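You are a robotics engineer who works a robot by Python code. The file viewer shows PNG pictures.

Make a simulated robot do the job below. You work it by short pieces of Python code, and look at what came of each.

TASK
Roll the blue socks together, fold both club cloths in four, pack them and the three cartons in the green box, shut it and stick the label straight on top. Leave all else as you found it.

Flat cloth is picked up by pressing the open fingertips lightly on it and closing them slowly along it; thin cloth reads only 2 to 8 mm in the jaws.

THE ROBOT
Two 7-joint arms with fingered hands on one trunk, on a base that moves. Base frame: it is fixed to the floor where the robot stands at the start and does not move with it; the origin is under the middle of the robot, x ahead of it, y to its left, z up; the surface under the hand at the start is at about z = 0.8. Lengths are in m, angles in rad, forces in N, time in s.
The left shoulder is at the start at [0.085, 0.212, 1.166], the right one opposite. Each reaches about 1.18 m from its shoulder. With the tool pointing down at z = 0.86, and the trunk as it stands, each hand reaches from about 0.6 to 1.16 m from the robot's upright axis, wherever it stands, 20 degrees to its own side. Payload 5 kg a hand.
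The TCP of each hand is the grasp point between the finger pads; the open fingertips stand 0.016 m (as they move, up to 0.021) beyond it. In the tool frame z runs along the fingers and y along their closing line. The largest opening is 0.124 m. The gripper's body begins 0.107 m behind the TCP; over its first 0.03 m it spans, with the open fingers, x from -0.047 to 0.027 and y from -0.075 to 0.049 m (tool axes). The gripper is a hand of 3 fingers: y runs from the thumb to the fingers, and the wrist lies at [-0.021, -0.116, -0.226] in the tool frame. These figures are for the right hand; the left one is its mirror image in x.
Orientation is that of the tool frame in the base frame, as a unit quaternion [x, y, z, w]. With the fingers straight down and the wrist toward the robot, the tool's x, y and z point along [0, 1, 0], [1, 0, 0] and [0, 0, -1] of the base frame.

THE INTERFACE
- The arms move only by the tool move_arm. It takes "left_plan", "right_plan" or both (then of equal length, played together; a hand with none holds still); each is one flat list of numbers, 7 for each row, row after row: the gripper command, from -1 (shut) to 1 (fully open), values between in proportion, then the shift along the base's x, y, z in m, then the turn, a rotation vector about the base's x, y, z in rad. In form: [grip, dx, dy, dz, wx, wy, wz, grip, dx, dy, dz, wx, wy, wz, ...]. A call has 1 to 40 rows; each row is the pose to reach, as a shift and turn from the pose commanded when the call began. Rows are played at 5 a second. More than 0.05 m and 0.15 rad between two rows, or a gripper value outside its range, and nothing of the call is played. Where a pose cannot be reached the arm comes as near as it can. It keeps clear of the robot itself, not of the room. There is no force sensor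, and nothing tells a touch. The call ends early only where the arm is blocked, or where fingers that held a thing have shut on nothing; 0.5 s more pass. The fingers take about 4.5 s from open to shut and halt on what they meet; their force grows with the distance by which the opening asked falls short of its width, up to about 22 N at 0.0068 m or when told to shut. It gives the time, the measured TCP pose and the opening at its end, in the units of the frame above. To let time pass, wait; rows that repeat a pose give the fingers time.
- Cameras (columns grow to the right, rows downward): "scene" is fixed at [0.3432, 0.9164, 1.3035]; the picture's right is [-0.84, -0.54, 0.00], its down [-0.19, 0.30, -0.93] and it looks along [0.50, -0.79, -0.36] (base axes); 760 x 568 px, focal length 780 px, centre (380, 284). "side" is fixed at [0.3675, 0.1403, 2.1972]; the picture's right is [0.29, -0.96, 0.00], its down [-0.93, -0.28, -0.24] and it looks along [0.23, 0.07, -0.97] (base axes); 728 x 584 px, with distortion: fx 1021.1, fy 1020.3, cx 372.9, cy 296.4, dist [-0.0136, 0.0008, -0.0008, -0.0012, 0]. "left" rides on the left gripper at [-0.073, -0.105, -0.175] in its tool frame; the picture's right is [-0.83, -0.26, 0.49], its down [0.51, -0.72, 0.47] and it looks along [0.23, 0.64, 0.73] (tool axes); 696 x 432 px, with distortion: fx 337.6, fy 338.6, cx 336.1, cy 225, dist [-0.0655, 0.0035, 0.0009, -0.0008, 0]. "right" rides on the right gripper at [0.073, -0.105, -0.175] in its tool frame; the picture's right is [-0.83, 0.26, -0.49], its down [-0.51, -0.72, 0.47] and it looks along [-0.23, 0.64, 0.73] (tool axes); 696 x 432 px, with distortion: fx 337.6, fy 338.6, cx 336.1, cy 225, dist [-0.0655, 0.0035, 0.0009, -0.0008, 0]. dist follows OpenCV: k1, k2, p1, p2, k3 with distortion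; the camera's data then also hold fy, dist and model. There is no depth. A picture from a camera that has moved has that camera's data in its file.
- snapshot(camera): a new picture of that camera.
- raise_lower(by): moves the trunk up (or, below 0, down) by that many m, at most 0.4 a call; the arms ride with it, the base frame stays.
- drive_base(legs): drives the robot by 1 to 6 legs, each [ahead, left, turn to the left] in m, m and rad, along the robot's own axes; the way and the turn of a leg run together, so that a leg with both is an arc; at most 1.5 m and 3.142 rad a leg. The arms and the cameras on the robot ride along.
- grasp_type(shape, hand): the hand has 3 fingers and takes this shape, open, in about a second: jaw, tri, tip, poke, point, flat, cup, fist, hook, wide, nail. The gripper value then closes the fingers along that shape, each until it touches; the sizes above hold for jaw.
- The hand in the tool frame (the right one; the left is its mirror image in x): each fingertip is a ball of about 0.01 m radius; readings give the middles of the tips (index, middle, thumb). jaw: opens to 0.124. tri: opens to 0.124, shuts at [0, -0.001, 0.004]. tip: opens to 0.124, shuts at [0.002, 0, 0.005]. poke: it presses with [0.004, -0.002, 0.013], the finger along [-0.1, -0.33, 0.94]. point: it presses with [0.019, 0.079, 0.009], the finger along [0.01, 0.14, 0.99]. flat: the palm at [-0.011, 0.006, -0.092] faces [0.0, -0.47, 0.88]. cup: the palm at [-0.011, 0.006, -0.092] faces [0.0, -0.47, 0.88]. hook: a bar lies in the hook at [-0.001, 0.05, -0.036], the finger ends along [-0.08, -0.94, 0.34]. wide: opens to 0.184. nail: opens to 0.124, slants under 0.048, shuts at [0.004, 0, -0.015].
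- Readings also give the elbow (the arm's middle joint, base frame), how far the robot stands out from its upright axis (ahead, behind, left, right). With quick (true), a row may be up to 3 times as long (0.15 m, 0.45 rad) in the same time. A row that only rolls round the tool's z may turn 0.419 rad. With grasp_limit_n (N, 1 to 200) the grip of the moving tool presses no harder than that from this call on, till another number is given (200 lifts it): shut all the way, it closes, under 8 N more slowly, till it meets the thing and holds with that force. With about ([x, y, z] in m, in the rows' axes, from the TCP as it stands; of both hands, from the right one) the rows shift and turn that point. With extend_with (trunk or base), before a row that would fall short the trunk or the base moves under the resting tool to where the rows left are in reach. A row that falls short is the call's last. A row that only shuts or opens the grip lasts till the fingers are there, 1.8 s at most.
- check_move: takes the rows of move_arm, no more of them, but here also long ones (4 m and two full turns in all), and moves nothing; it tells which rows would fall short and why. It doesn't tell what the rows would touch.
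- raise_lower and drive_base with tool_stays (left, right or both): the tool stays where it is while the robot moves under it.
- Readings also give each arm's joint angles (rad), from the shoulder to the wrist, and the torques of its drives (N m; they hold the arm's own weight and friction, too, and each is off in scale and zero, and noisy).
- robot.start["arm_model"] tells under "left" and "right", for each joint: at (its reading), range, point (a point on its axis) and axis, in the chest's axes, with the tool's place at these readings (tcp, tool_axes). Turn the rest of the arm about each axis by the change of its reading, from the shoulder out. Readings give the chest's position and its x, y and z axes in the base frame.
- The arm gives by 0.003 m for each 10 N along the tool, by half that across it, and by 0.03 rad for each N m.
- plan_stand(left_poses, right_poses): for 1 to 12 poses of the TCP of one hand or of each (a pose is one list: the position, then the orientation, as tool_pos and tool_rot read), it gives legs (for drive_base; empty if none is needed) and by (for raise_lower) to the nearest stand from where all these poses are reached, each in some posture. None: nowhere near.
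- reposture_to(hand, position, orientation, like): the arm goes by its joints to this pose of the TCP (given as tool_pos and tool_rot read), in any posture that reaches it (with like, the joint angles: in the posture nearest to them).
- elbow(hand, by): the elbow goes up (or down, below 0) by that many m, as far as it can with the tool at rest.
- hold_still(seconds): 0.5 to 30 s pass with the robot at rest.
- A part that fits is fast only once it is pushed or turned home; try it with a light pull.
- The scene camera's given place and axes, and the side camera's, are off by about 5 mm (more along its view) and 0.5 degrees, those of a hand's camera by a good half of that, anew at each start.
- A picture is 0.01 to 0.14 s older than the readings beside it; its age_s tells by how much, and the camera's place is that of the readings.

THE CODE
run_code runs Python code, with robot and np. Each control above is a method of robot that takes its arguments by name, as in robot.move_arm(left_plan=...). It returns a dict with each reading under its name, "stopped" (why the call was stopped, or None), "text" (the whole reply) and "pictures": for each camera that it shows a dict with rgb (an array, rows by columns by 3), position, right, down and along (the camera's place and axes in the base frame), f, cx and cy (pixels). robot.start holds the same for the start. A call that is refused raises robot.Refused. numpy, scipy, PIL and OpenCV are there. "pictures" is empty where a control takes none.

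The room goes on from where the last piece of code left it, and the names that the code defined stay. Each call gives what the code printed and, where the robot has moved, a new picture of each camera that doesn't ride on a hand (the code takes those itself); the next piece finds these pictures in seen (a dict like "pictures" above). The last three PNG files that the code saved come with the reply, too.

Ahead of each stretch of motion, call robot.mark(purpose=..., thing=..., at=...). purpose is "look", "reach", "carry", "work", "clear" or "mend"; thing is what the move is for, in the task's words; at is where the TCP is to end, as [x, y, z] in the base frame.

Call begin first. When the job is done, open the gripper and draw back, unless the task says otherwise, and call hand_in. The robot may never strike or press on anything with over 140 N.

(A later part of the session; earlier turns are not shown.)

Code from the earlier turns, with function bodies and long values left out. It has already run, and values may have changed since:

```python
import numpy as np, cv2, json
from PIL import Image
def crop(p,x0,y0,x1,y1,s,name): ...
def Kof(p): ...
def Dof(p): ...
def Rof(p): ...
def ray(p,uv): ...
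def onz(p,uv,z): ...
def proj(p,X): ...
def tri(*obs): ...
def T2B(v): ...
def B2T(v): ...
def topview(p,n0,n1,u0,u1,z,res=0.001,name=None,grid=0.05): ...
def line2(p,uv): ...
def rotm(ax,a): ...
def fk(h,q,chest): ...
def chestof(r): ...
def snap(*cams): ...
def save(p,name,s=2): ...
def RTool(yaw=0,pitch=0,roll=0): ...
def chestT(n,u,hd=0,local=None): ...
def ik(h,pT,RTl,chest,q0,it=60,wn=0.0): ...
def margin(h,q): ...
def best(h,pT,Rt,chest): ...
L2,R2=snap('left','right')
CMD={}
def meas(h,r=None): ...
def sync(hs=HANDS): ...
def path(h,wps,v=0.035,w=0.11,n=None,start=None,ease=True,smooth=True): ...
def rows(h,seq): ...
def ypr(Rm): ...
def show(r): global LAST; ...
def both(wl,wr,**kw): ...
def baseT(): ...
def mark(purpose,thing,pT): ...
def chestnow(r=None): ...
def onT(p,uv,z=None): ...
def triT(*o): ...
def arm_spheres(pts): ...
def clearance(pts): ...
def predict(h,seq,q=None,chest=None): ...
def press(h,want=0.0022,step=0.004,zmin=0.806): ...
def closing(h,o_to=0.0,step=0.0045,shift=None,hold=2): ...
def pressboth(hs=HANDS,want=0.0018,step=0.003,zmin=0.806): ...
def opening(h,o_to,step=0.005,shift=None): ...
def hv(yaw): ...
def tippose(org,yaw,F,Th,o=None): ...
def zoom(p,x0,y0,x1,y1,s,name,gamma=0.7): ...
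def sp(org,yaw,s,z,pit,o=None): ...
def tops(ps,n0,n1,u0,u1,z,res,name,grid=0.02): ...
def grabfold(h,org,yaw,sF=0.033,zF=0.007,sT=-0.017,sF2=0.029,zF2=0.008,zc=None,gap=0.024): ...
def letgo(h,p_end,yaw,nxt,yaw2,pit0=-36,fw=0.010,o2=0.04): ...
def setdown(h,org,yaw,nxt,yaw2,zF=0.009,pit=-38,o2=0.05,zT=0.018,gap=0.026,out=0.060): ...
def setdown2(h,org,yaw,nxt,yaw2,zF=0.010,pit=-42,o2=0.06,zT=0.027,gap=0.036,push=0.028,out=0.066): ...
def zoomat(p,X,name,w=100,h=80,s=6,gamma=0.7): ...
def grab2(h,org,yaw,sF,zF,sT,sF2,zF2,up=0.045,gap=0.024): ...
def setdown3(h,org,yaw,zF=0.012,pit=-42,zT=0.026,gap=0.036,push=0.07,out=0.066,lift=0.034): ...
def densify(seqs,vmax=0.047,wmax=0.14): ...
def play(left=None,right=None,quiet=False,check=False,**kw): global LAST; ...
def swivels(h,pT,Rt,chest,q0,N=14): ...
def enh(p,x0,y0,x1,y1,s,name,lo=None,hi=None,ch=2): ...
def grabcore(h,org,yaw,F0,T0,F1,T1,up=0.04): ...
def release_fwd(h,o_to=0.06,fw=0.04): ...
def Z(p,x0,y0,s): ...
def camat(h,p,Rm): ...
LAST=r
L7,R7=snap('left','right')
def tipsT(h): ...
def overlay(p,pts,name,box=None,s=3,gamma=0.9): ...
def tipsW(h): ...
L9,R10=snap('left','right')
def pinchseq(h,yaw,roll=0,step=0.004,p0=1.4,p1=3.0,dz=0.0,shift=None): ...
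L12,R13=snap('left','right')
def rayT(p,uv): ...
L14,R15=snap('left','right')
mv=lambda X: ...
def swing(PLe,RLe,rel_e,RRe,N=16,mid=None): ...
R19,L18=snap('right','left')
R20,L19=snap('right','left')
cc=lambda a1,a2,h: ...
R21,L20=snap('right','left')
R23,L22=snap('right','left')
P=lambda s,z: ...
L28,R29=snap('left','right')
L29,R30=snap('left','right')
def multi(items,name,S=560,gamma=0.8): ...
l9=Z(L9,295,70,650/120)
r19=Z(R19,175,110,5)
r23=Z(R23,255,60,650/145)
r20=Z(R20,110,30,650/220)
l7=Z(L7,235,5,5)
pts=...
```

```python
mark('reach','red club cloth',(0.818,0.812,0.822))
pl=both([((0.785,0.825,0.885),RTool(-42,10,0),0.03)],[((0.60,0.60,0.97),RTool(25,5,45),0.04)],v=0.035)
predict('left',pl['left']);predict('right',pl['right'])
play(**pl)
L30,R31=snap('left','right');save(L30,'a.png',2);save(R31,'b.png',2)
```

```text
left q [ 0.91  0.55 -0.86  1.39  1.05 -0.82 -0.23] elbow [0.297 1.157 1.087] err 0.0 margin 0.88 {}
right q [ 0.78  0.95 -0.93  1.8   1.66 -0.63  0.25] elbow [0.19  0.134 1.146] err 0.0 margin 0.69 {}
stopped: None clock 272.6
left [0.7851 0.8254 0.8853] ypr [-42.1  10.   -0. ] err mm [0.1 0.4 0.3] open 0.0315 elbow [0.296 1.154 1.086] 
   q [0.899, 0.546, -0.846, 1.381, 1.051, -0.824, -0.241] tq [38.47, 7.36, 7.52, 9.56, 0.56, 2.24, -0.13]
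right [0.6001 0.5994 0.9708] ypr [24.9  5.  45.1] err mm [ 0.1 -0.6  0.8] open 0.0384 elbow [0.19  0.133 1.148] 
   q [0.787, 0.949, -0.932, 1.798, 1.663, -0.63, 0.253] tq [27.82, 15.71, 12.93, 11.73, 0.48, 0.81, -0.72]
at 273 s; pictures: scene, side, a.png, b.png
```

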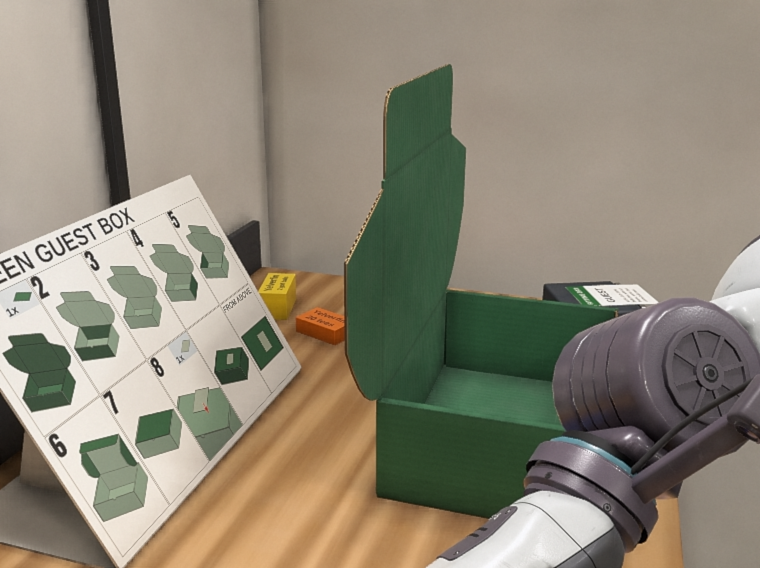

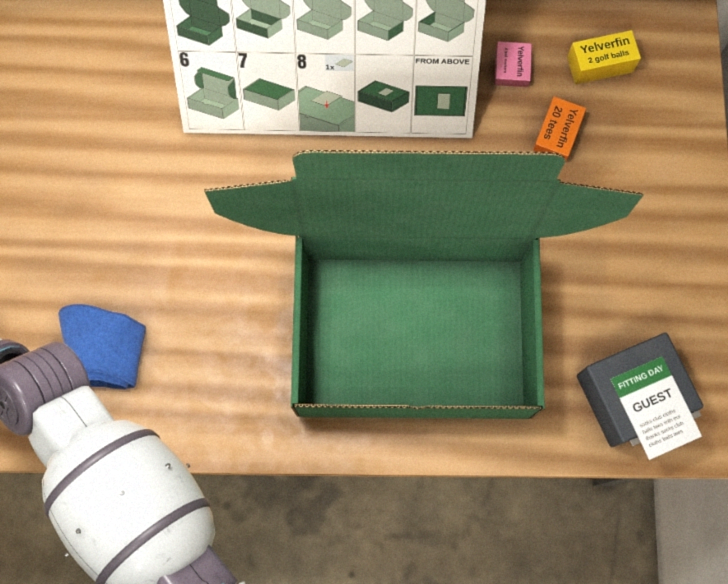

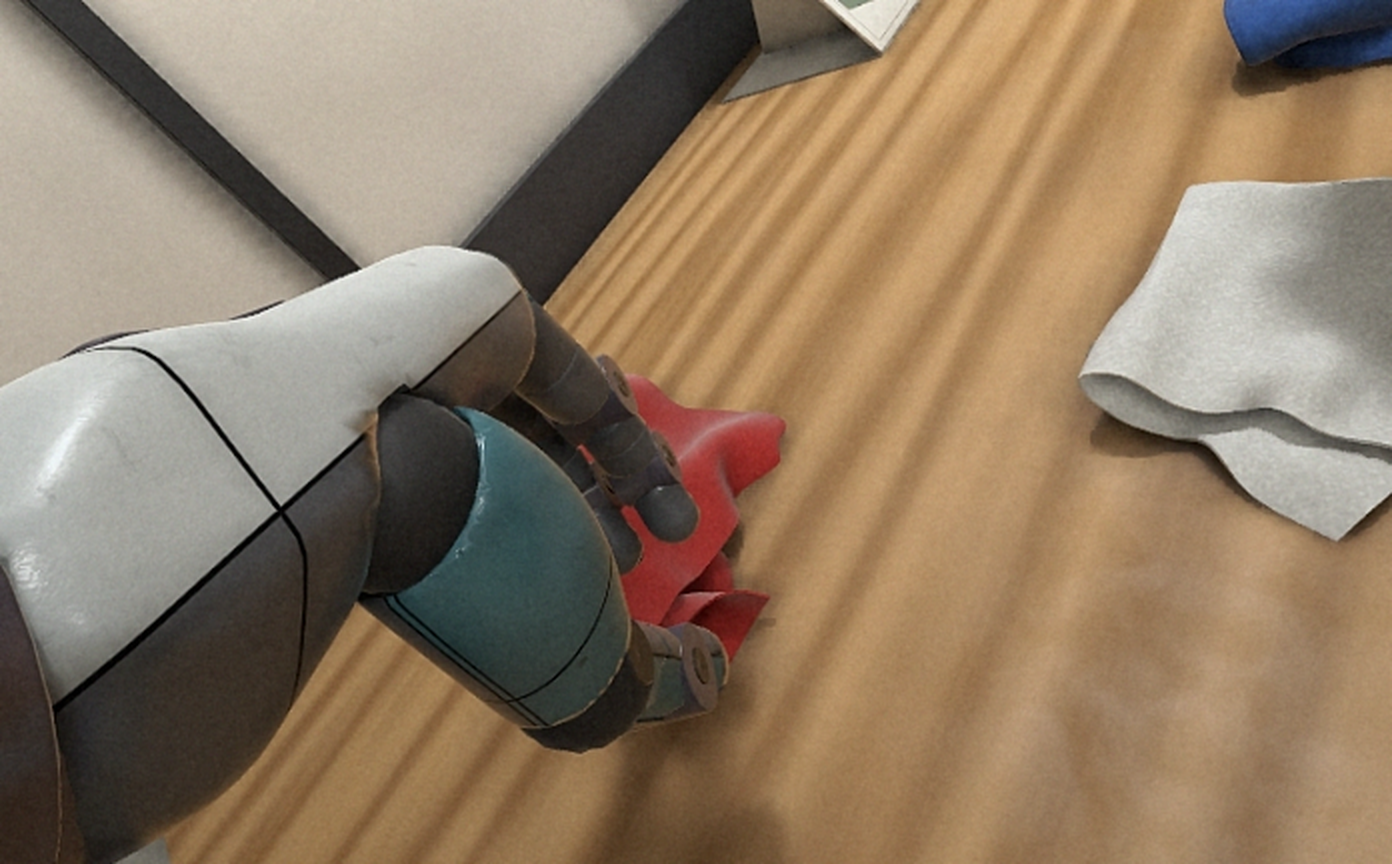

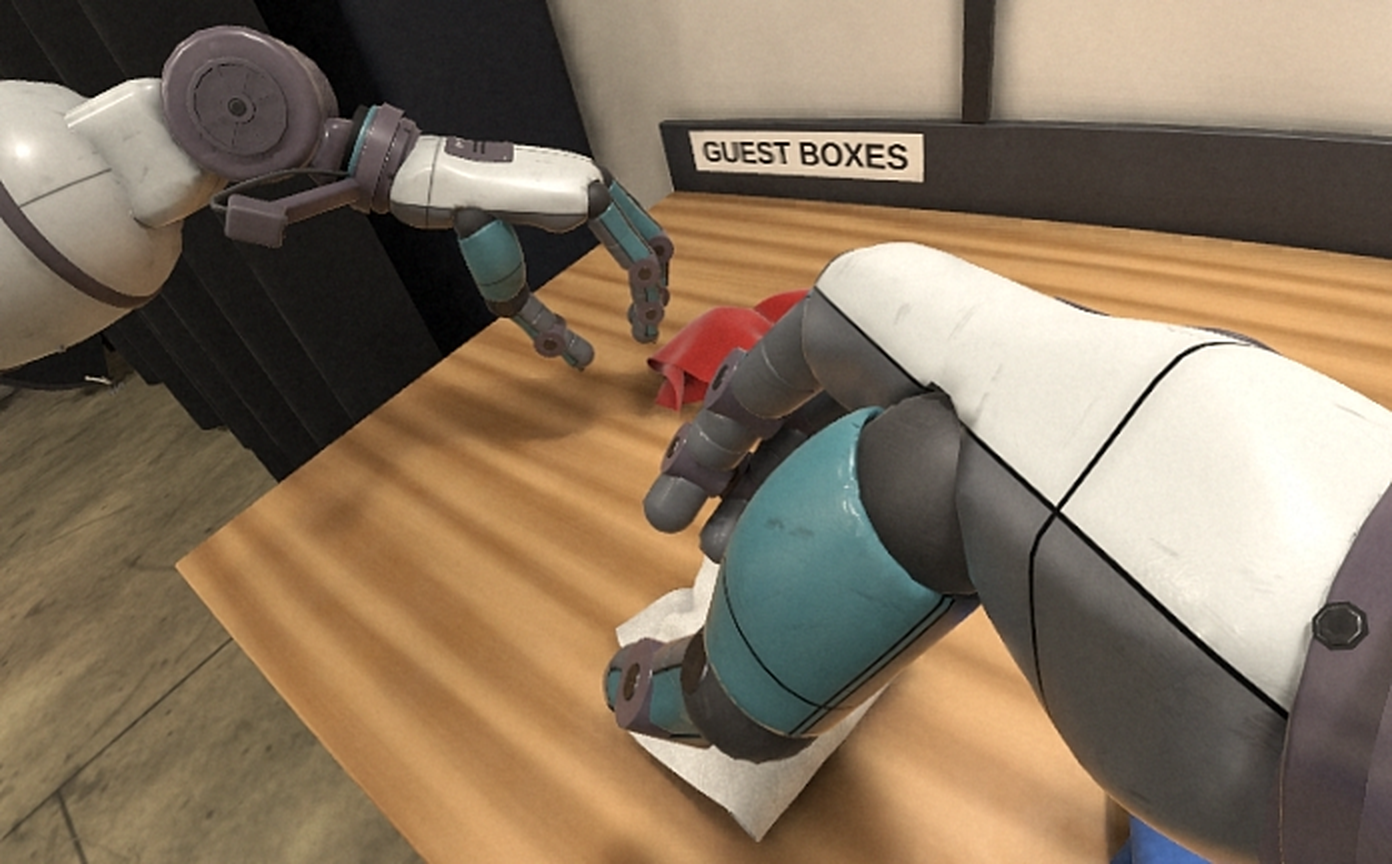

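```python
multi([(L30,(315,260,395,340)),(R31,(310,160,370,220))],'a.png',700,0.7)
multi([(R15,(500,100,620,220)),(R13,(305,125,365,185)),(L14,(240,352,350,432))],'b.png',500,0.7)
```

```text
at 273 s; pictures: a.png, b.png
```

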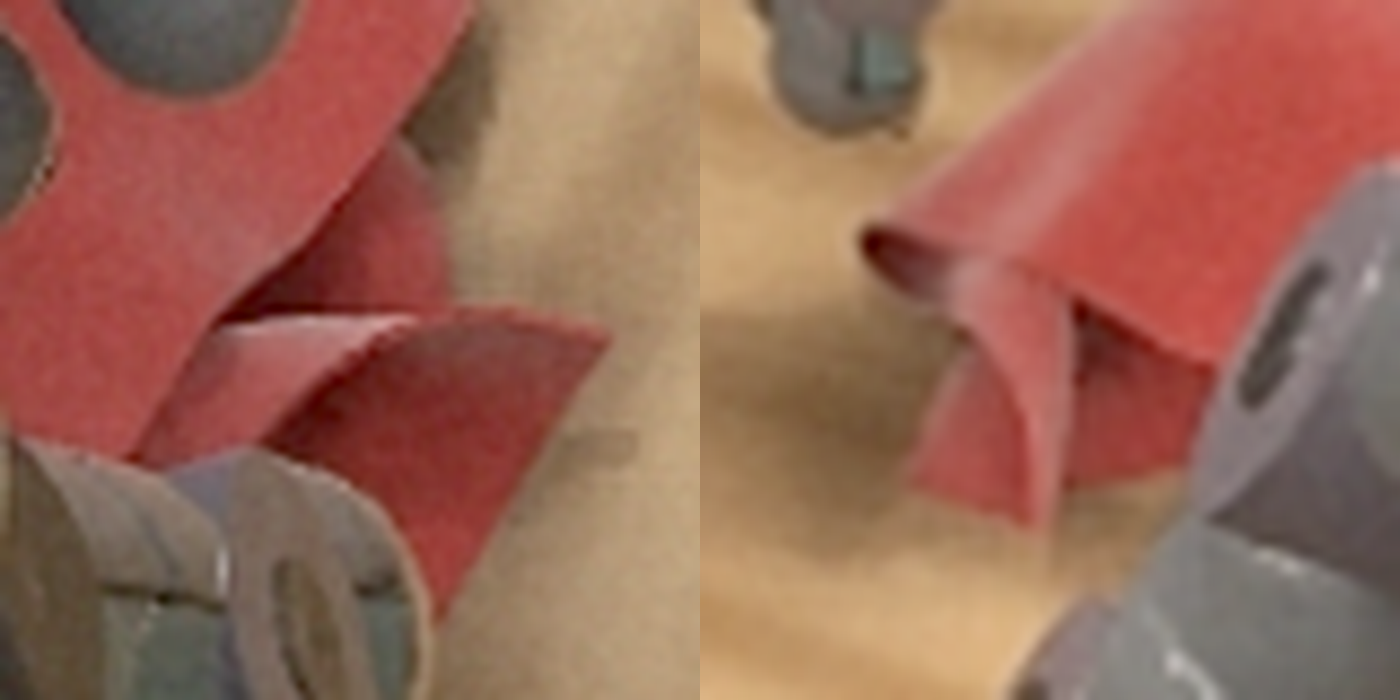

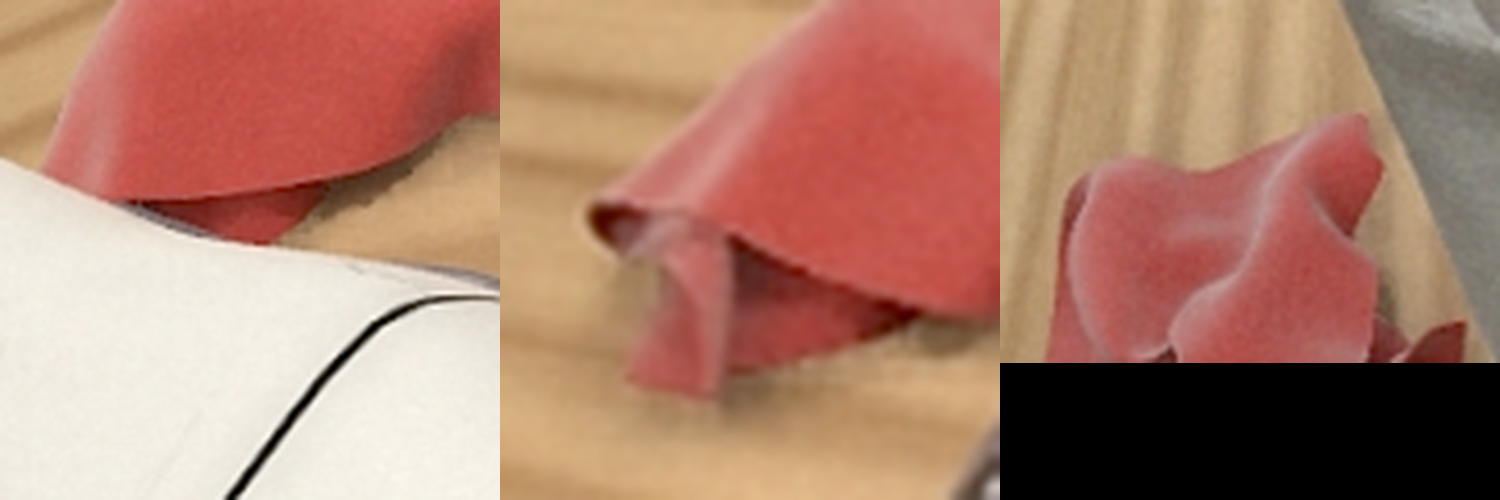

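```python
l30=Z(L30,315,260,8.75)
print(triT(l30(610,335),l9(322,565),l7(287,555)),triT(l30(410,322),l9(240,512),l7(205,503)))
print(onT(*l9(215,638),0.804),onT(*l30(445,260),0.806),onT(*l30(400,135),0.81))
mark('reach','red club cloth',(0.819,0.812,0.817))
Rm=RTool(-95,2,0)
sl=path('left',[((0.808,0.814,0.85),RTool(-85,3,0),0.048),((0.819,0.812,0.817),Rm,0.048)],v=0.02)
predict('left',sl)
play(left=sl)
L31,R32=snap('left','right');multi([(L31,(280,220,420,360)),(R32,(290,140,380,230))],'a.png',700,0.7)
```

```text
(array([0.7996, 0.7976, 0.8163]), [0.0005, 0.0009, 0.0009]) (array([0.8067, 0.8071, 0.8363]), [0.0014, 0.0022, 0.0013])
[0.8152 0.8343 0.804 ] [0.83   0.7925 0.806 ] [0.8402 0.7825 0.81  ]
left q [ 1.31  0.04 -0.91  0.09  1.6  -1.34 -1.83] elbow [0.431 0.943 1.192] err 0.0038 margin 0.05 {}
stopped: None clock 276.2
left [0.8184 0.8113 0.8207] ypr [-94.5   2.1   0.2] err mm [-0.6 -0.7  3.7] open 0.0477 elbow [0.435 0.935 1.199] 
   q [1.292, 0.073, -0.969, 0.18, 1.653, -1.326, -1.778] tq [48.68, 1.68, 0.72, 6.59, 1.5, 0.02, -0.15]
right [0.5999 0.5996 0.9708] ypr [24.8  5.  45. ] err mm [-0.1 -0.4  0.8] open 0.0384 elbow [0.19  0.133 1.148] 
   q [0.787, 0.949, -0.932, 1.799, 1.662, -0.628, 0.255] tq [28.73, 17.45, 13.88, 11.47, 0.62, 0.84, -0.82]
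at 276 s; pictures: scene, side, a.png
```

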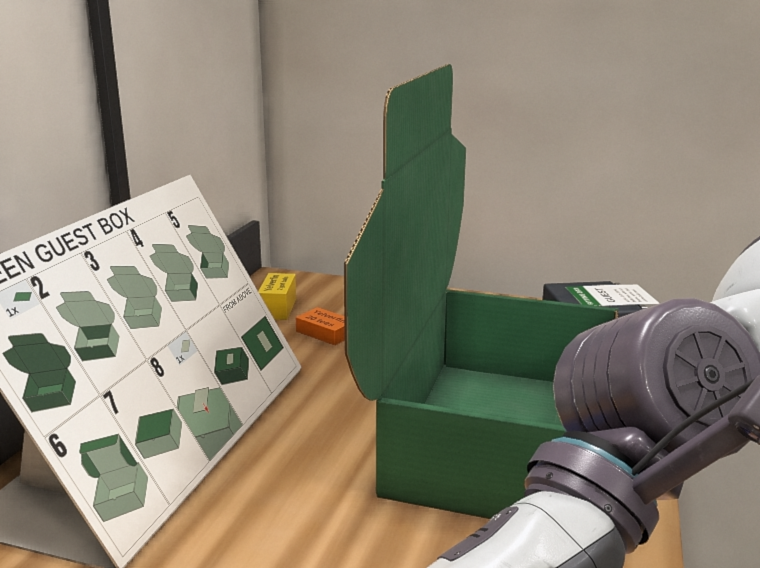

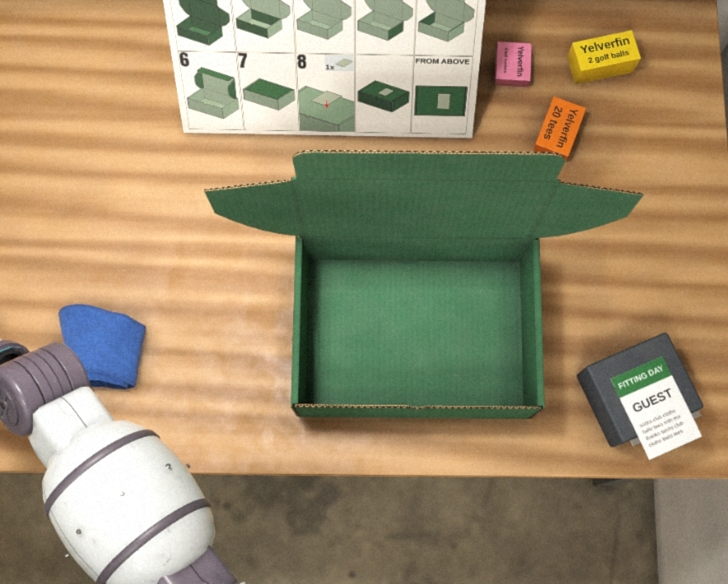

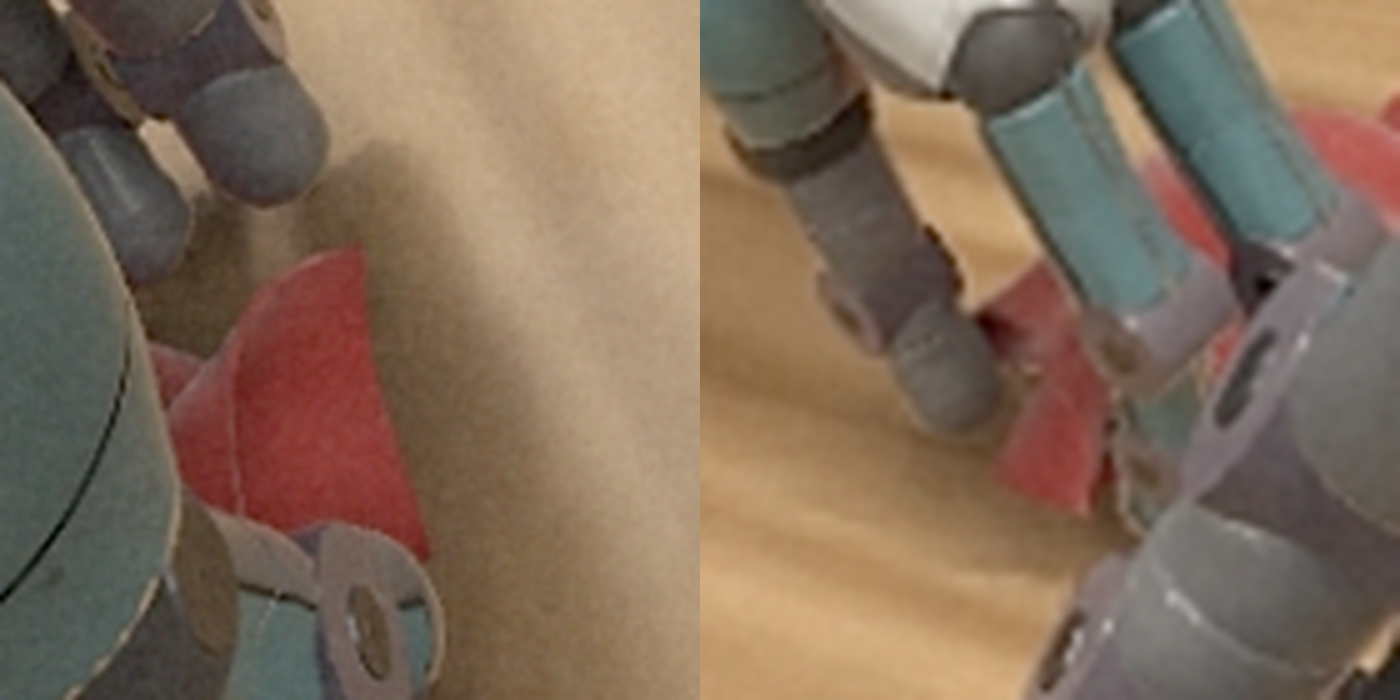

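```python
p,Rm,o=CMD['left']
play(left=[(p,Rm,0.0)]*2)
print(LAST['left_fingertips'])
L31,R32=snap('left','right');multi([(L31,(280,220,420,360)),(R32,(290,140,380,230))],'a.png',700,0.7)
```

```text
stopped: None clock 280.2
left [0.8177 0.8125 0.8186] ypr [-94.5   2.2   0.2] err mm [-1.3  0.5  1.6] open 0.0 elbow [0.435 0.932 1.201] 
   q [1.295, 0.066, -0.965, 0.155, 1.653, -1.328, -1.796] tq [50.49, 1.33, 1.01, 7.97, 1.36, -0.11, -0.04]
right [0.5997 0.5994 0.9703] ypr [24.8  5.  45. ] err mm [-0.3 -0.6  0.3] open 0.0384 elbow [0.19  0.133 1.147] 
   q [0.787, 0.949, -0.932, 1.798, 1.663, -0.628, 0.253] tq [28.79, 17.45, 14.25, 12.04, 0.53, 0.9, -0.75]
[[-0.0049, 0.0054, 0.005], [0.0155, 0.002, 0.0048], [0.003, -0.0135, 0.004]]
at 280 s; pictures: scene, side, a.png
```

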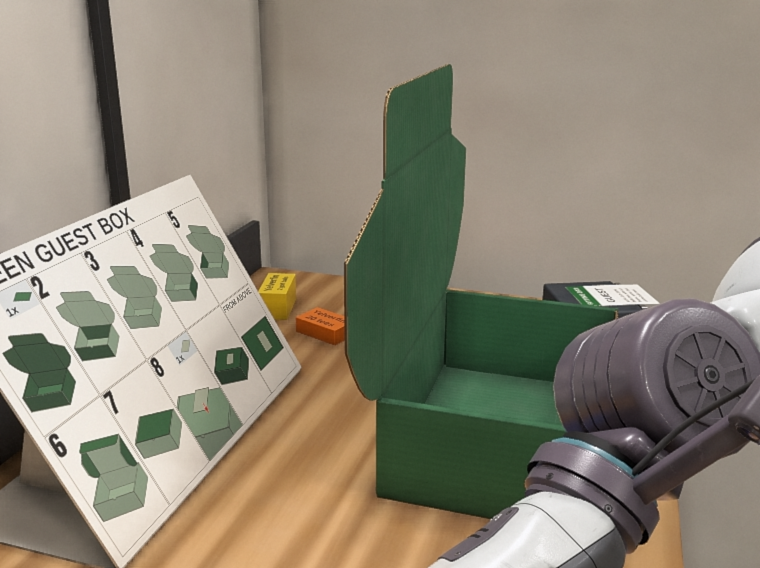

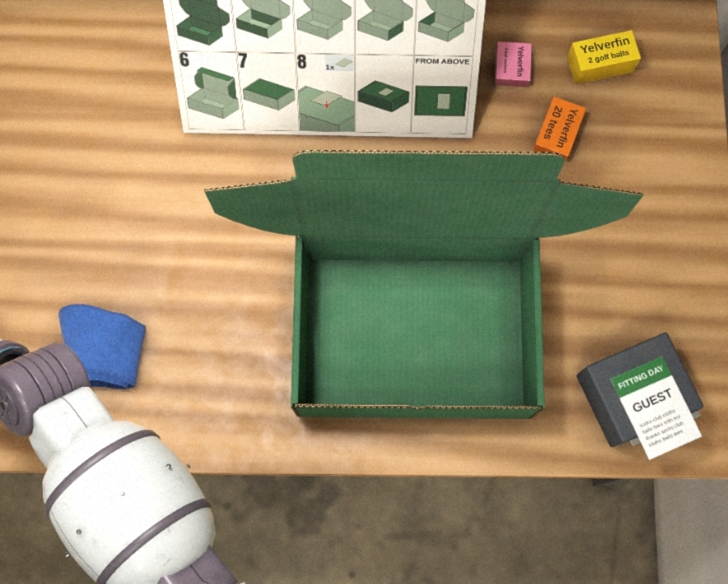

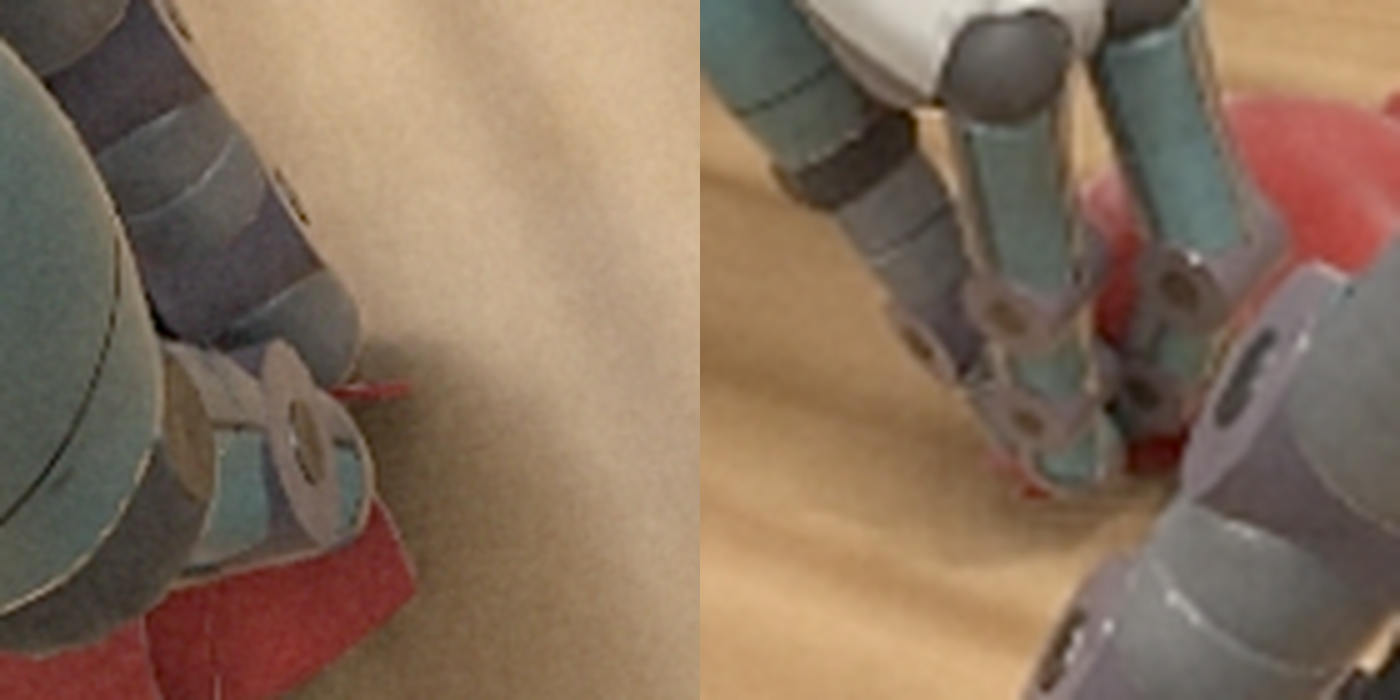

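```python
mark('work','red club cloth',(0.74,0.87,1.0))
sl=path('left',[((0.812,0.815,0.85),None,None),((0.75,0.865,1.0),RTool(-80,8,0),None)],v=0.025)
predict('left',sl)
play(left=sl)
L32,R33=snap('left','right');save(L32,'a.png',2);save(R33,'b.png',2)
```

```text
left q [ 1.48  0.13 -0.99  0.05  1.82 -1.6  -1.61] elbow [0.458 0.961 1.284] err 0.1076 margin 0.02 {}
stopped: None clock 282.8
left [0.7483 0.865  1.0018] ypr [-79.6   8.2  -0.1] err mm [-1.7 -0.   1.8] open 0.0 elbow [0.333 1.17  1.145] 
   q [1.063, 0.579, -0.771, 1.297, 1.585, -1.3, -0.983] tq [41.84, 7.53, 8.53, 8.31, 1.62, 1.19, -0.16]
right [0.5997 0.5996 0.9704] ypr [24.8  5.  45. ] err mm [-0.3 -0.4  0.4] open 0.0384 elbow [0.189 0.132 1.147] 
   q [0.787, 0.951, -0.932, 1.799, 1.662, -0.628, 0.255] tq [29.36, 17.12, 13.81, 11.71, 0.47, 0.76, -0.72]
at 284 s; pictures: scene, side, a.png, b.png
```

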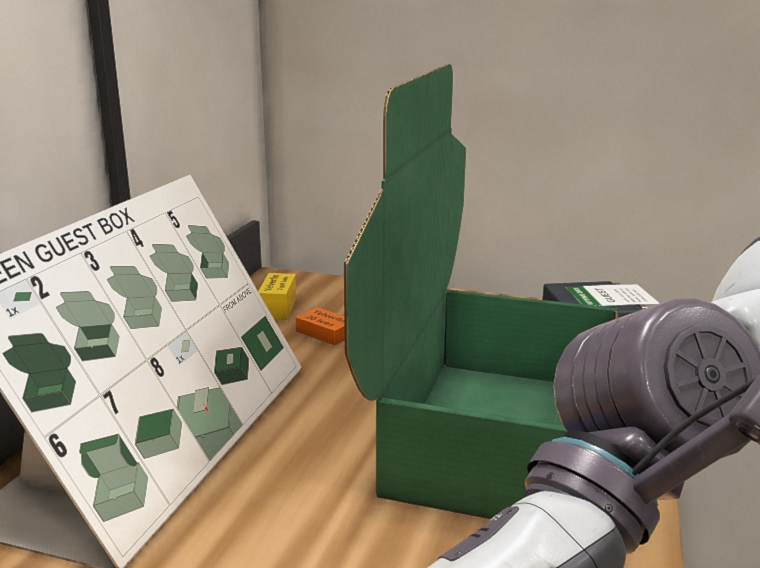

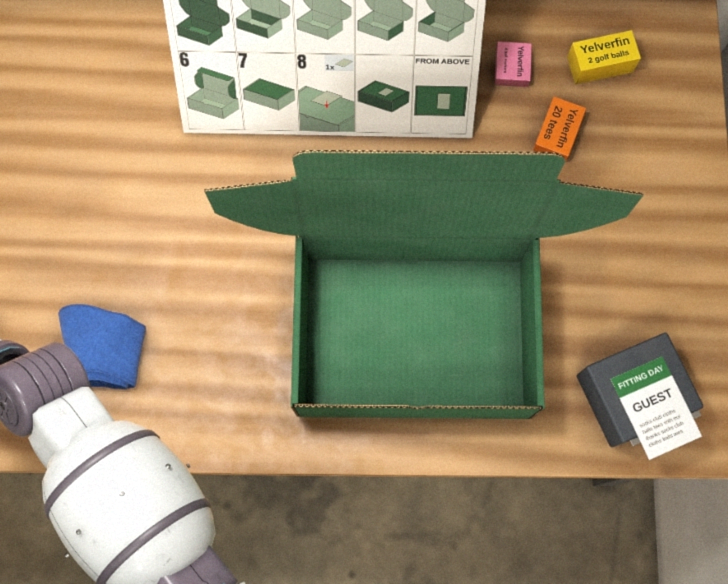

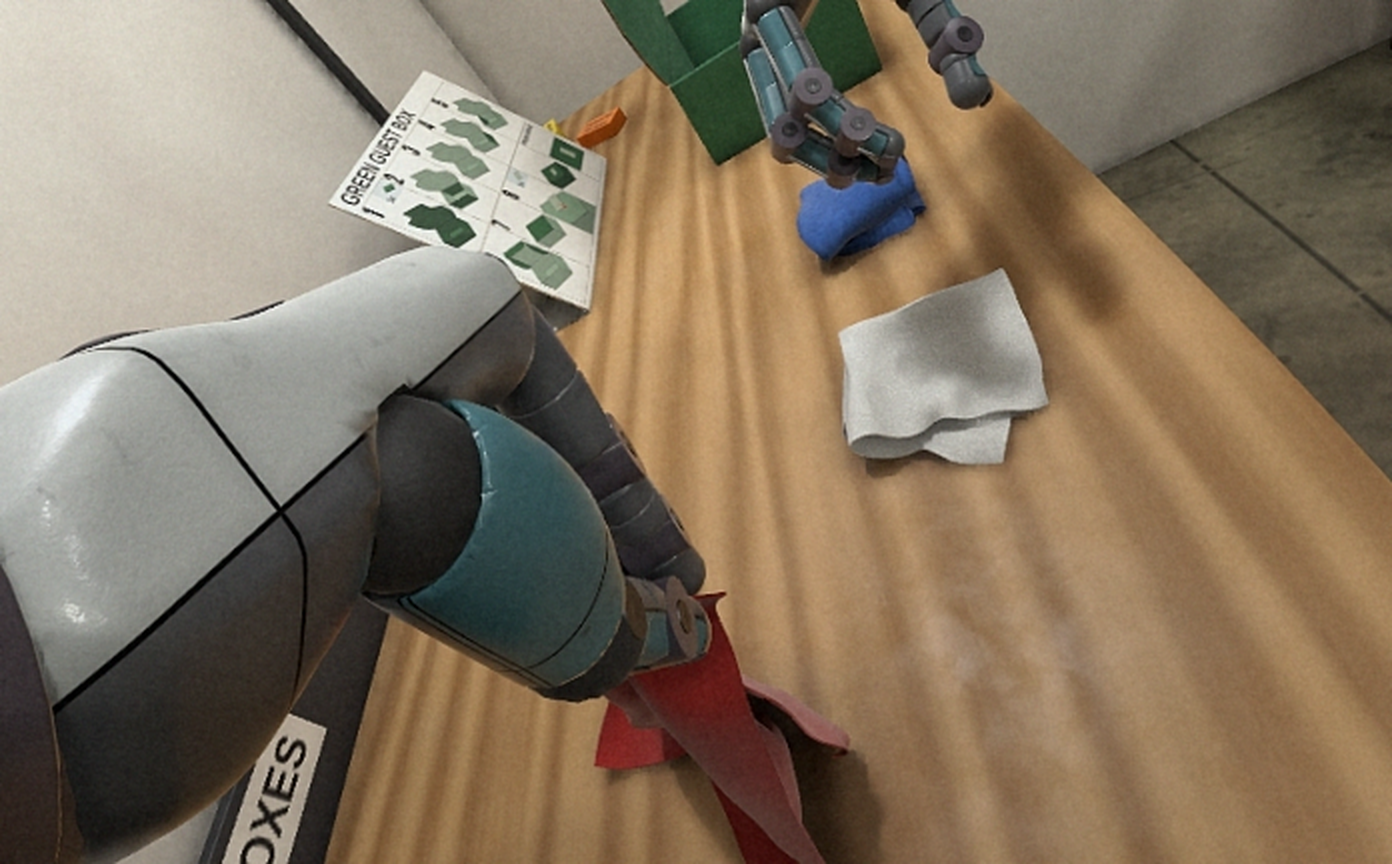

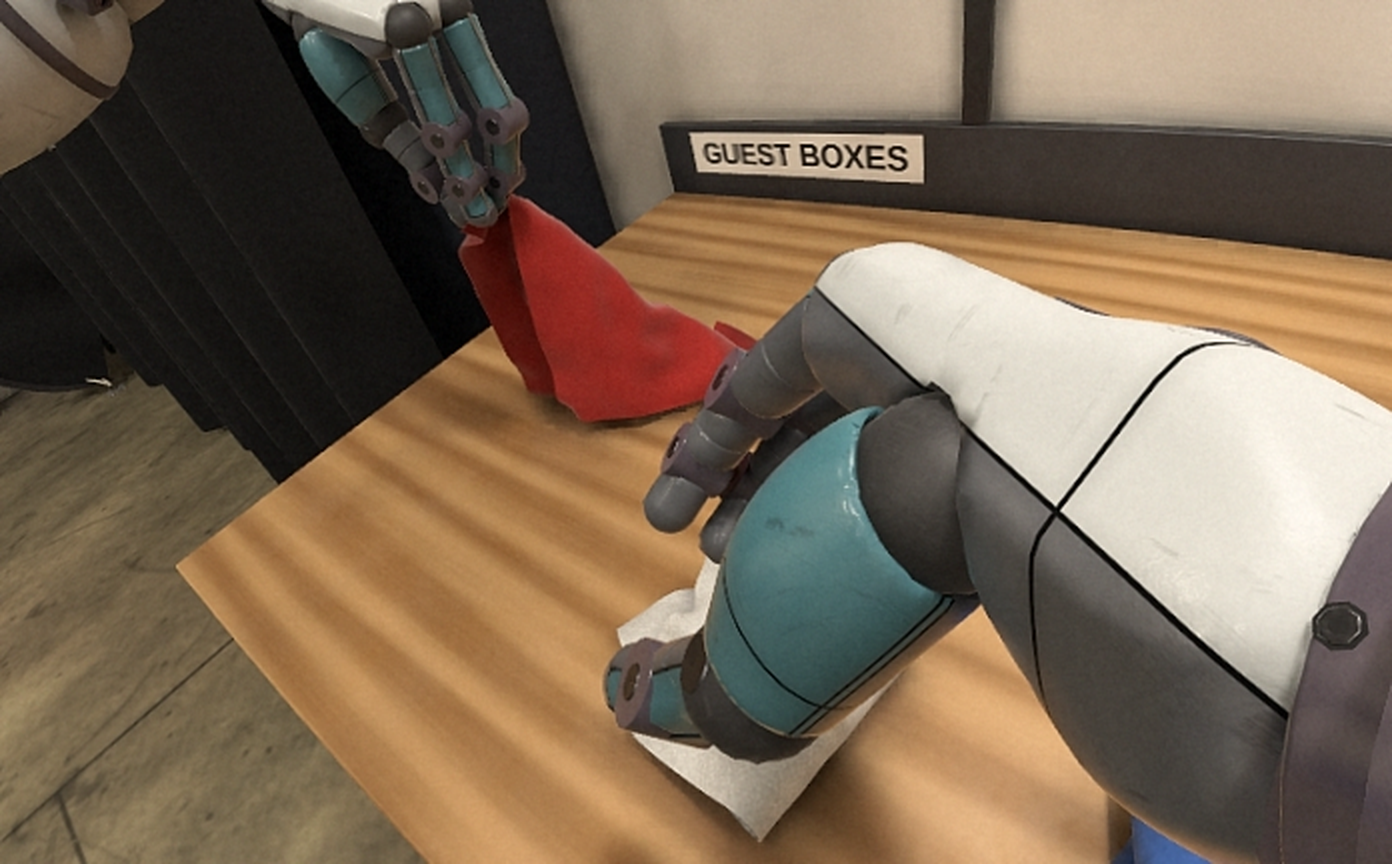

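```python
mark('work','red club cloth',(0.63,0.92,1.15))
sl=path('left',[((0.70,0.89,1.10),None,None),((0.63,0.92,1.15),RTool(-70,15,0),None)],v=0.025)
predict('left',sl)
play(left=sl)
L33,R34=snap('left','right');save(L33,'a.png',2);save(R34,'b.png',2)
```

```text
left q [ 0.94  0.9  -0.58  1.81  1.69 -1.22 -0.61] elbow [0.233 1.291 1.177] err 0.0002 margin 0.63 {}
stopped: None clock 286.4
left [0.6285 0.9205 1.1521] ypr [-69.3  14.9   0.1] err mm [-1.5  0.5  2.1] open 0.0 elbow [0.231 1.292 1.178] 
   q [0.935, 0.902, -0.578, 1.82, 1.684, -1.213, -0.595] tq [32.22, 11.62, 9.81, 4.35, 1.32, 1.86, -0.09]
right [0.5991 0.5999 0.9706] ypr [24.8  5.  45. ] err mm [-0.9 -0.1  0.6] open 0.0384 elbow [0.189 0.132 1.147] 
   q [0.787, 0.951, -0.932, 1.801, 1.662, -0.628, 0.257] tq [29.25, 17.24, 13.63, 11.26, 0.47, 0.91, -0.71]
at 287 s; pictures: scene, side, a.png, b.png
```

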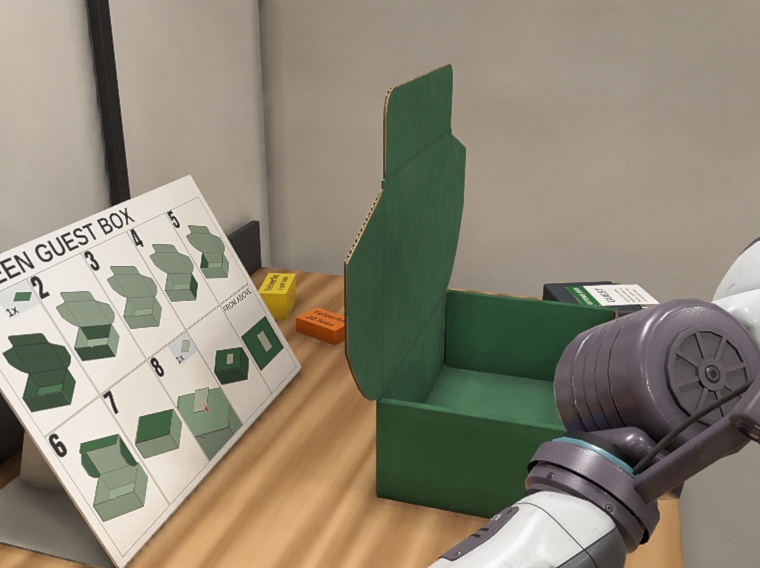

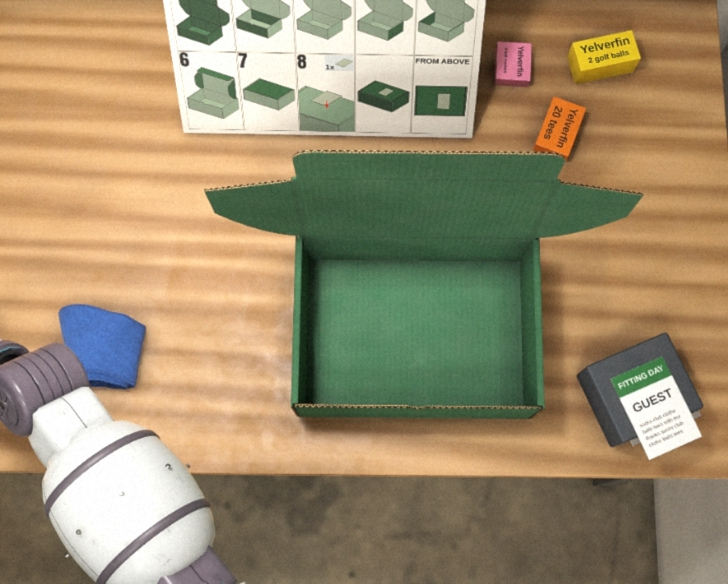

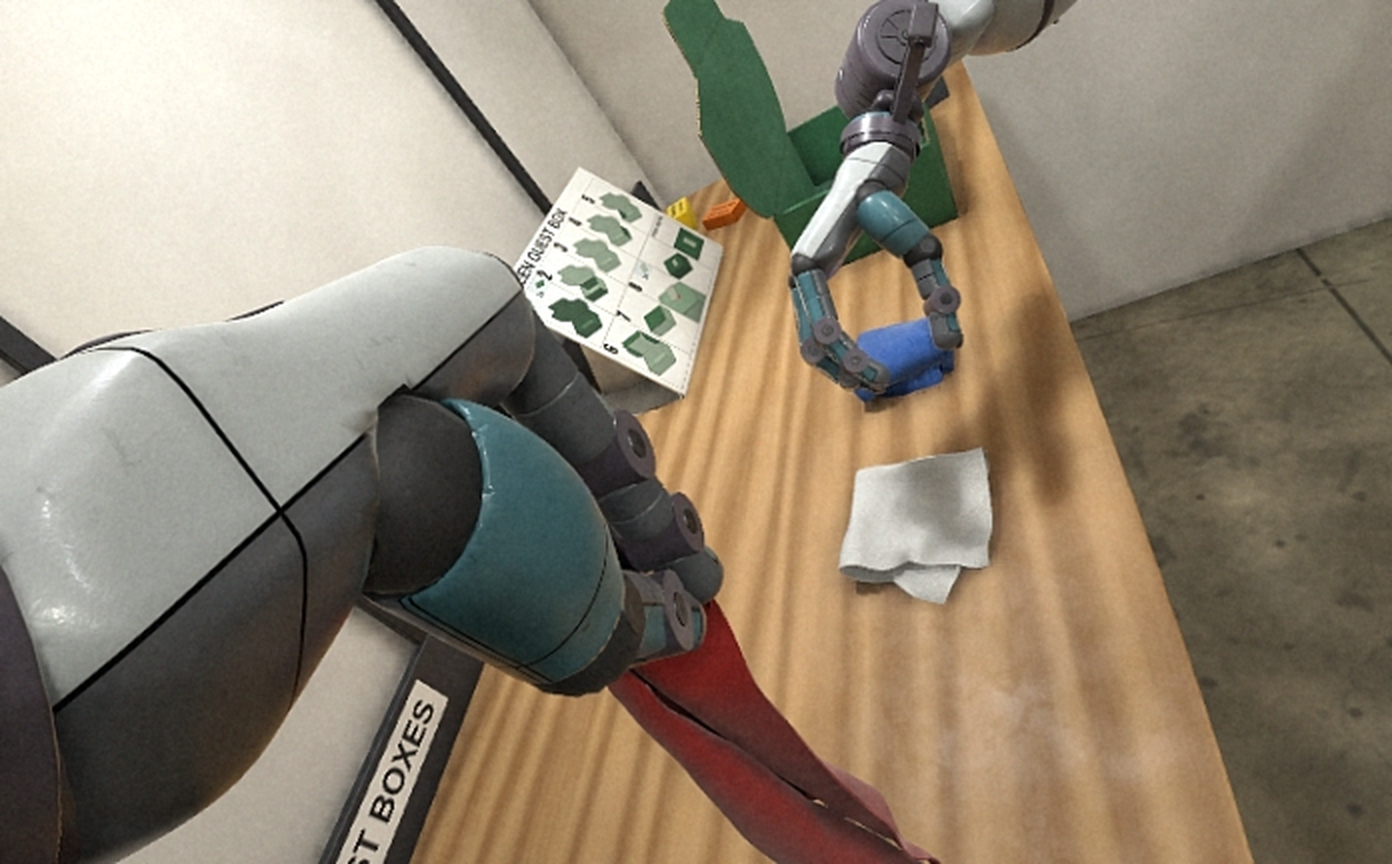

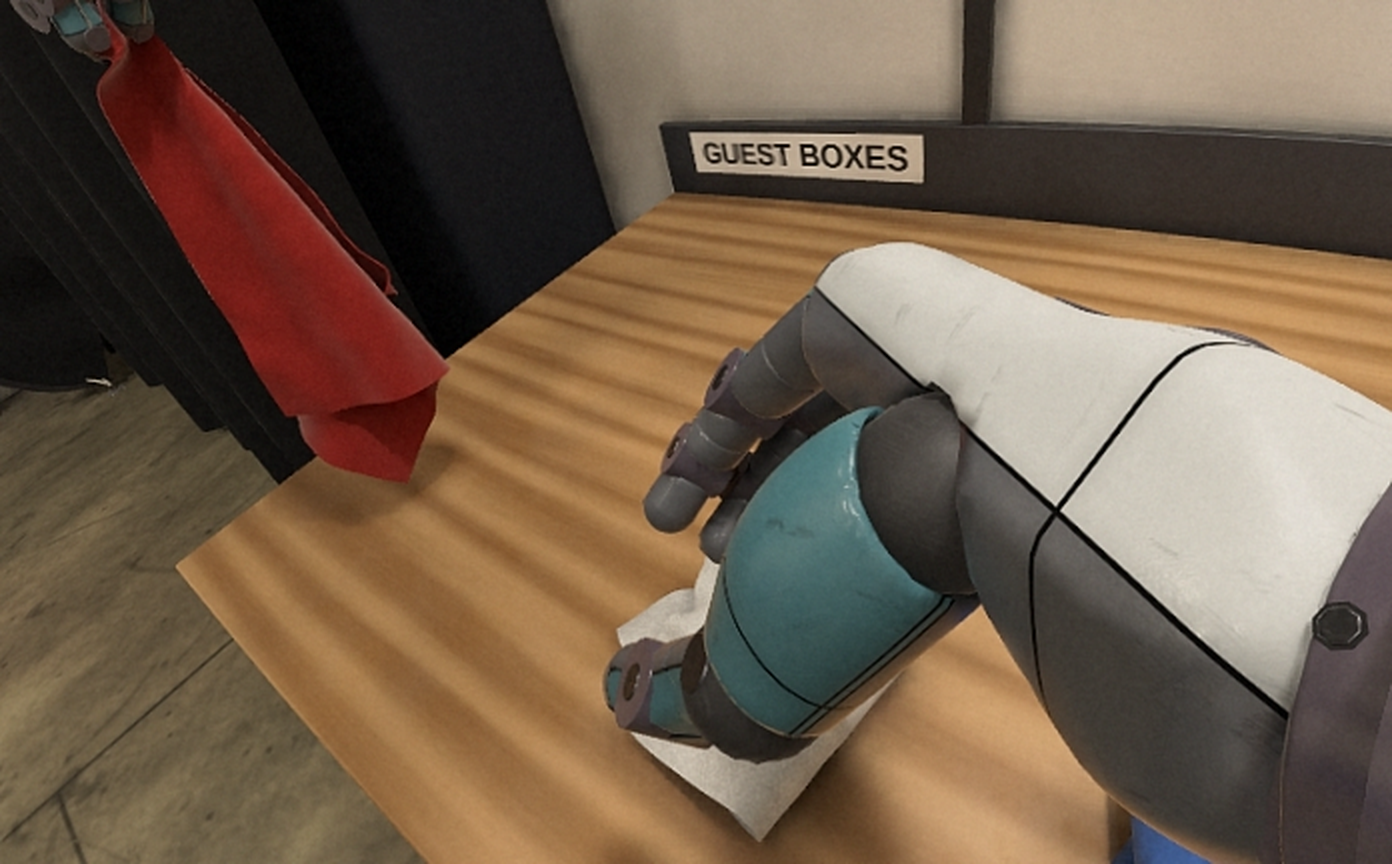

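```python
print(LAST['left_fingertips'])
L34,R35=snap('left','right')
zoom(L34,290,260,490,432,5,'a.png',0.6);zoom(R35,10,0,250,260,4,'b.png',0.6);zoom(R35,10,0,110,80,9,'c.png',0.55)
```

```text
[[-0.0103, -0.0004, 0.0045], [0.0147, 0.0012, 0.0033], [0.0024, -0.0105, 0.0042]]
at 292 s; pictures: a.png, b.png, c.png
```

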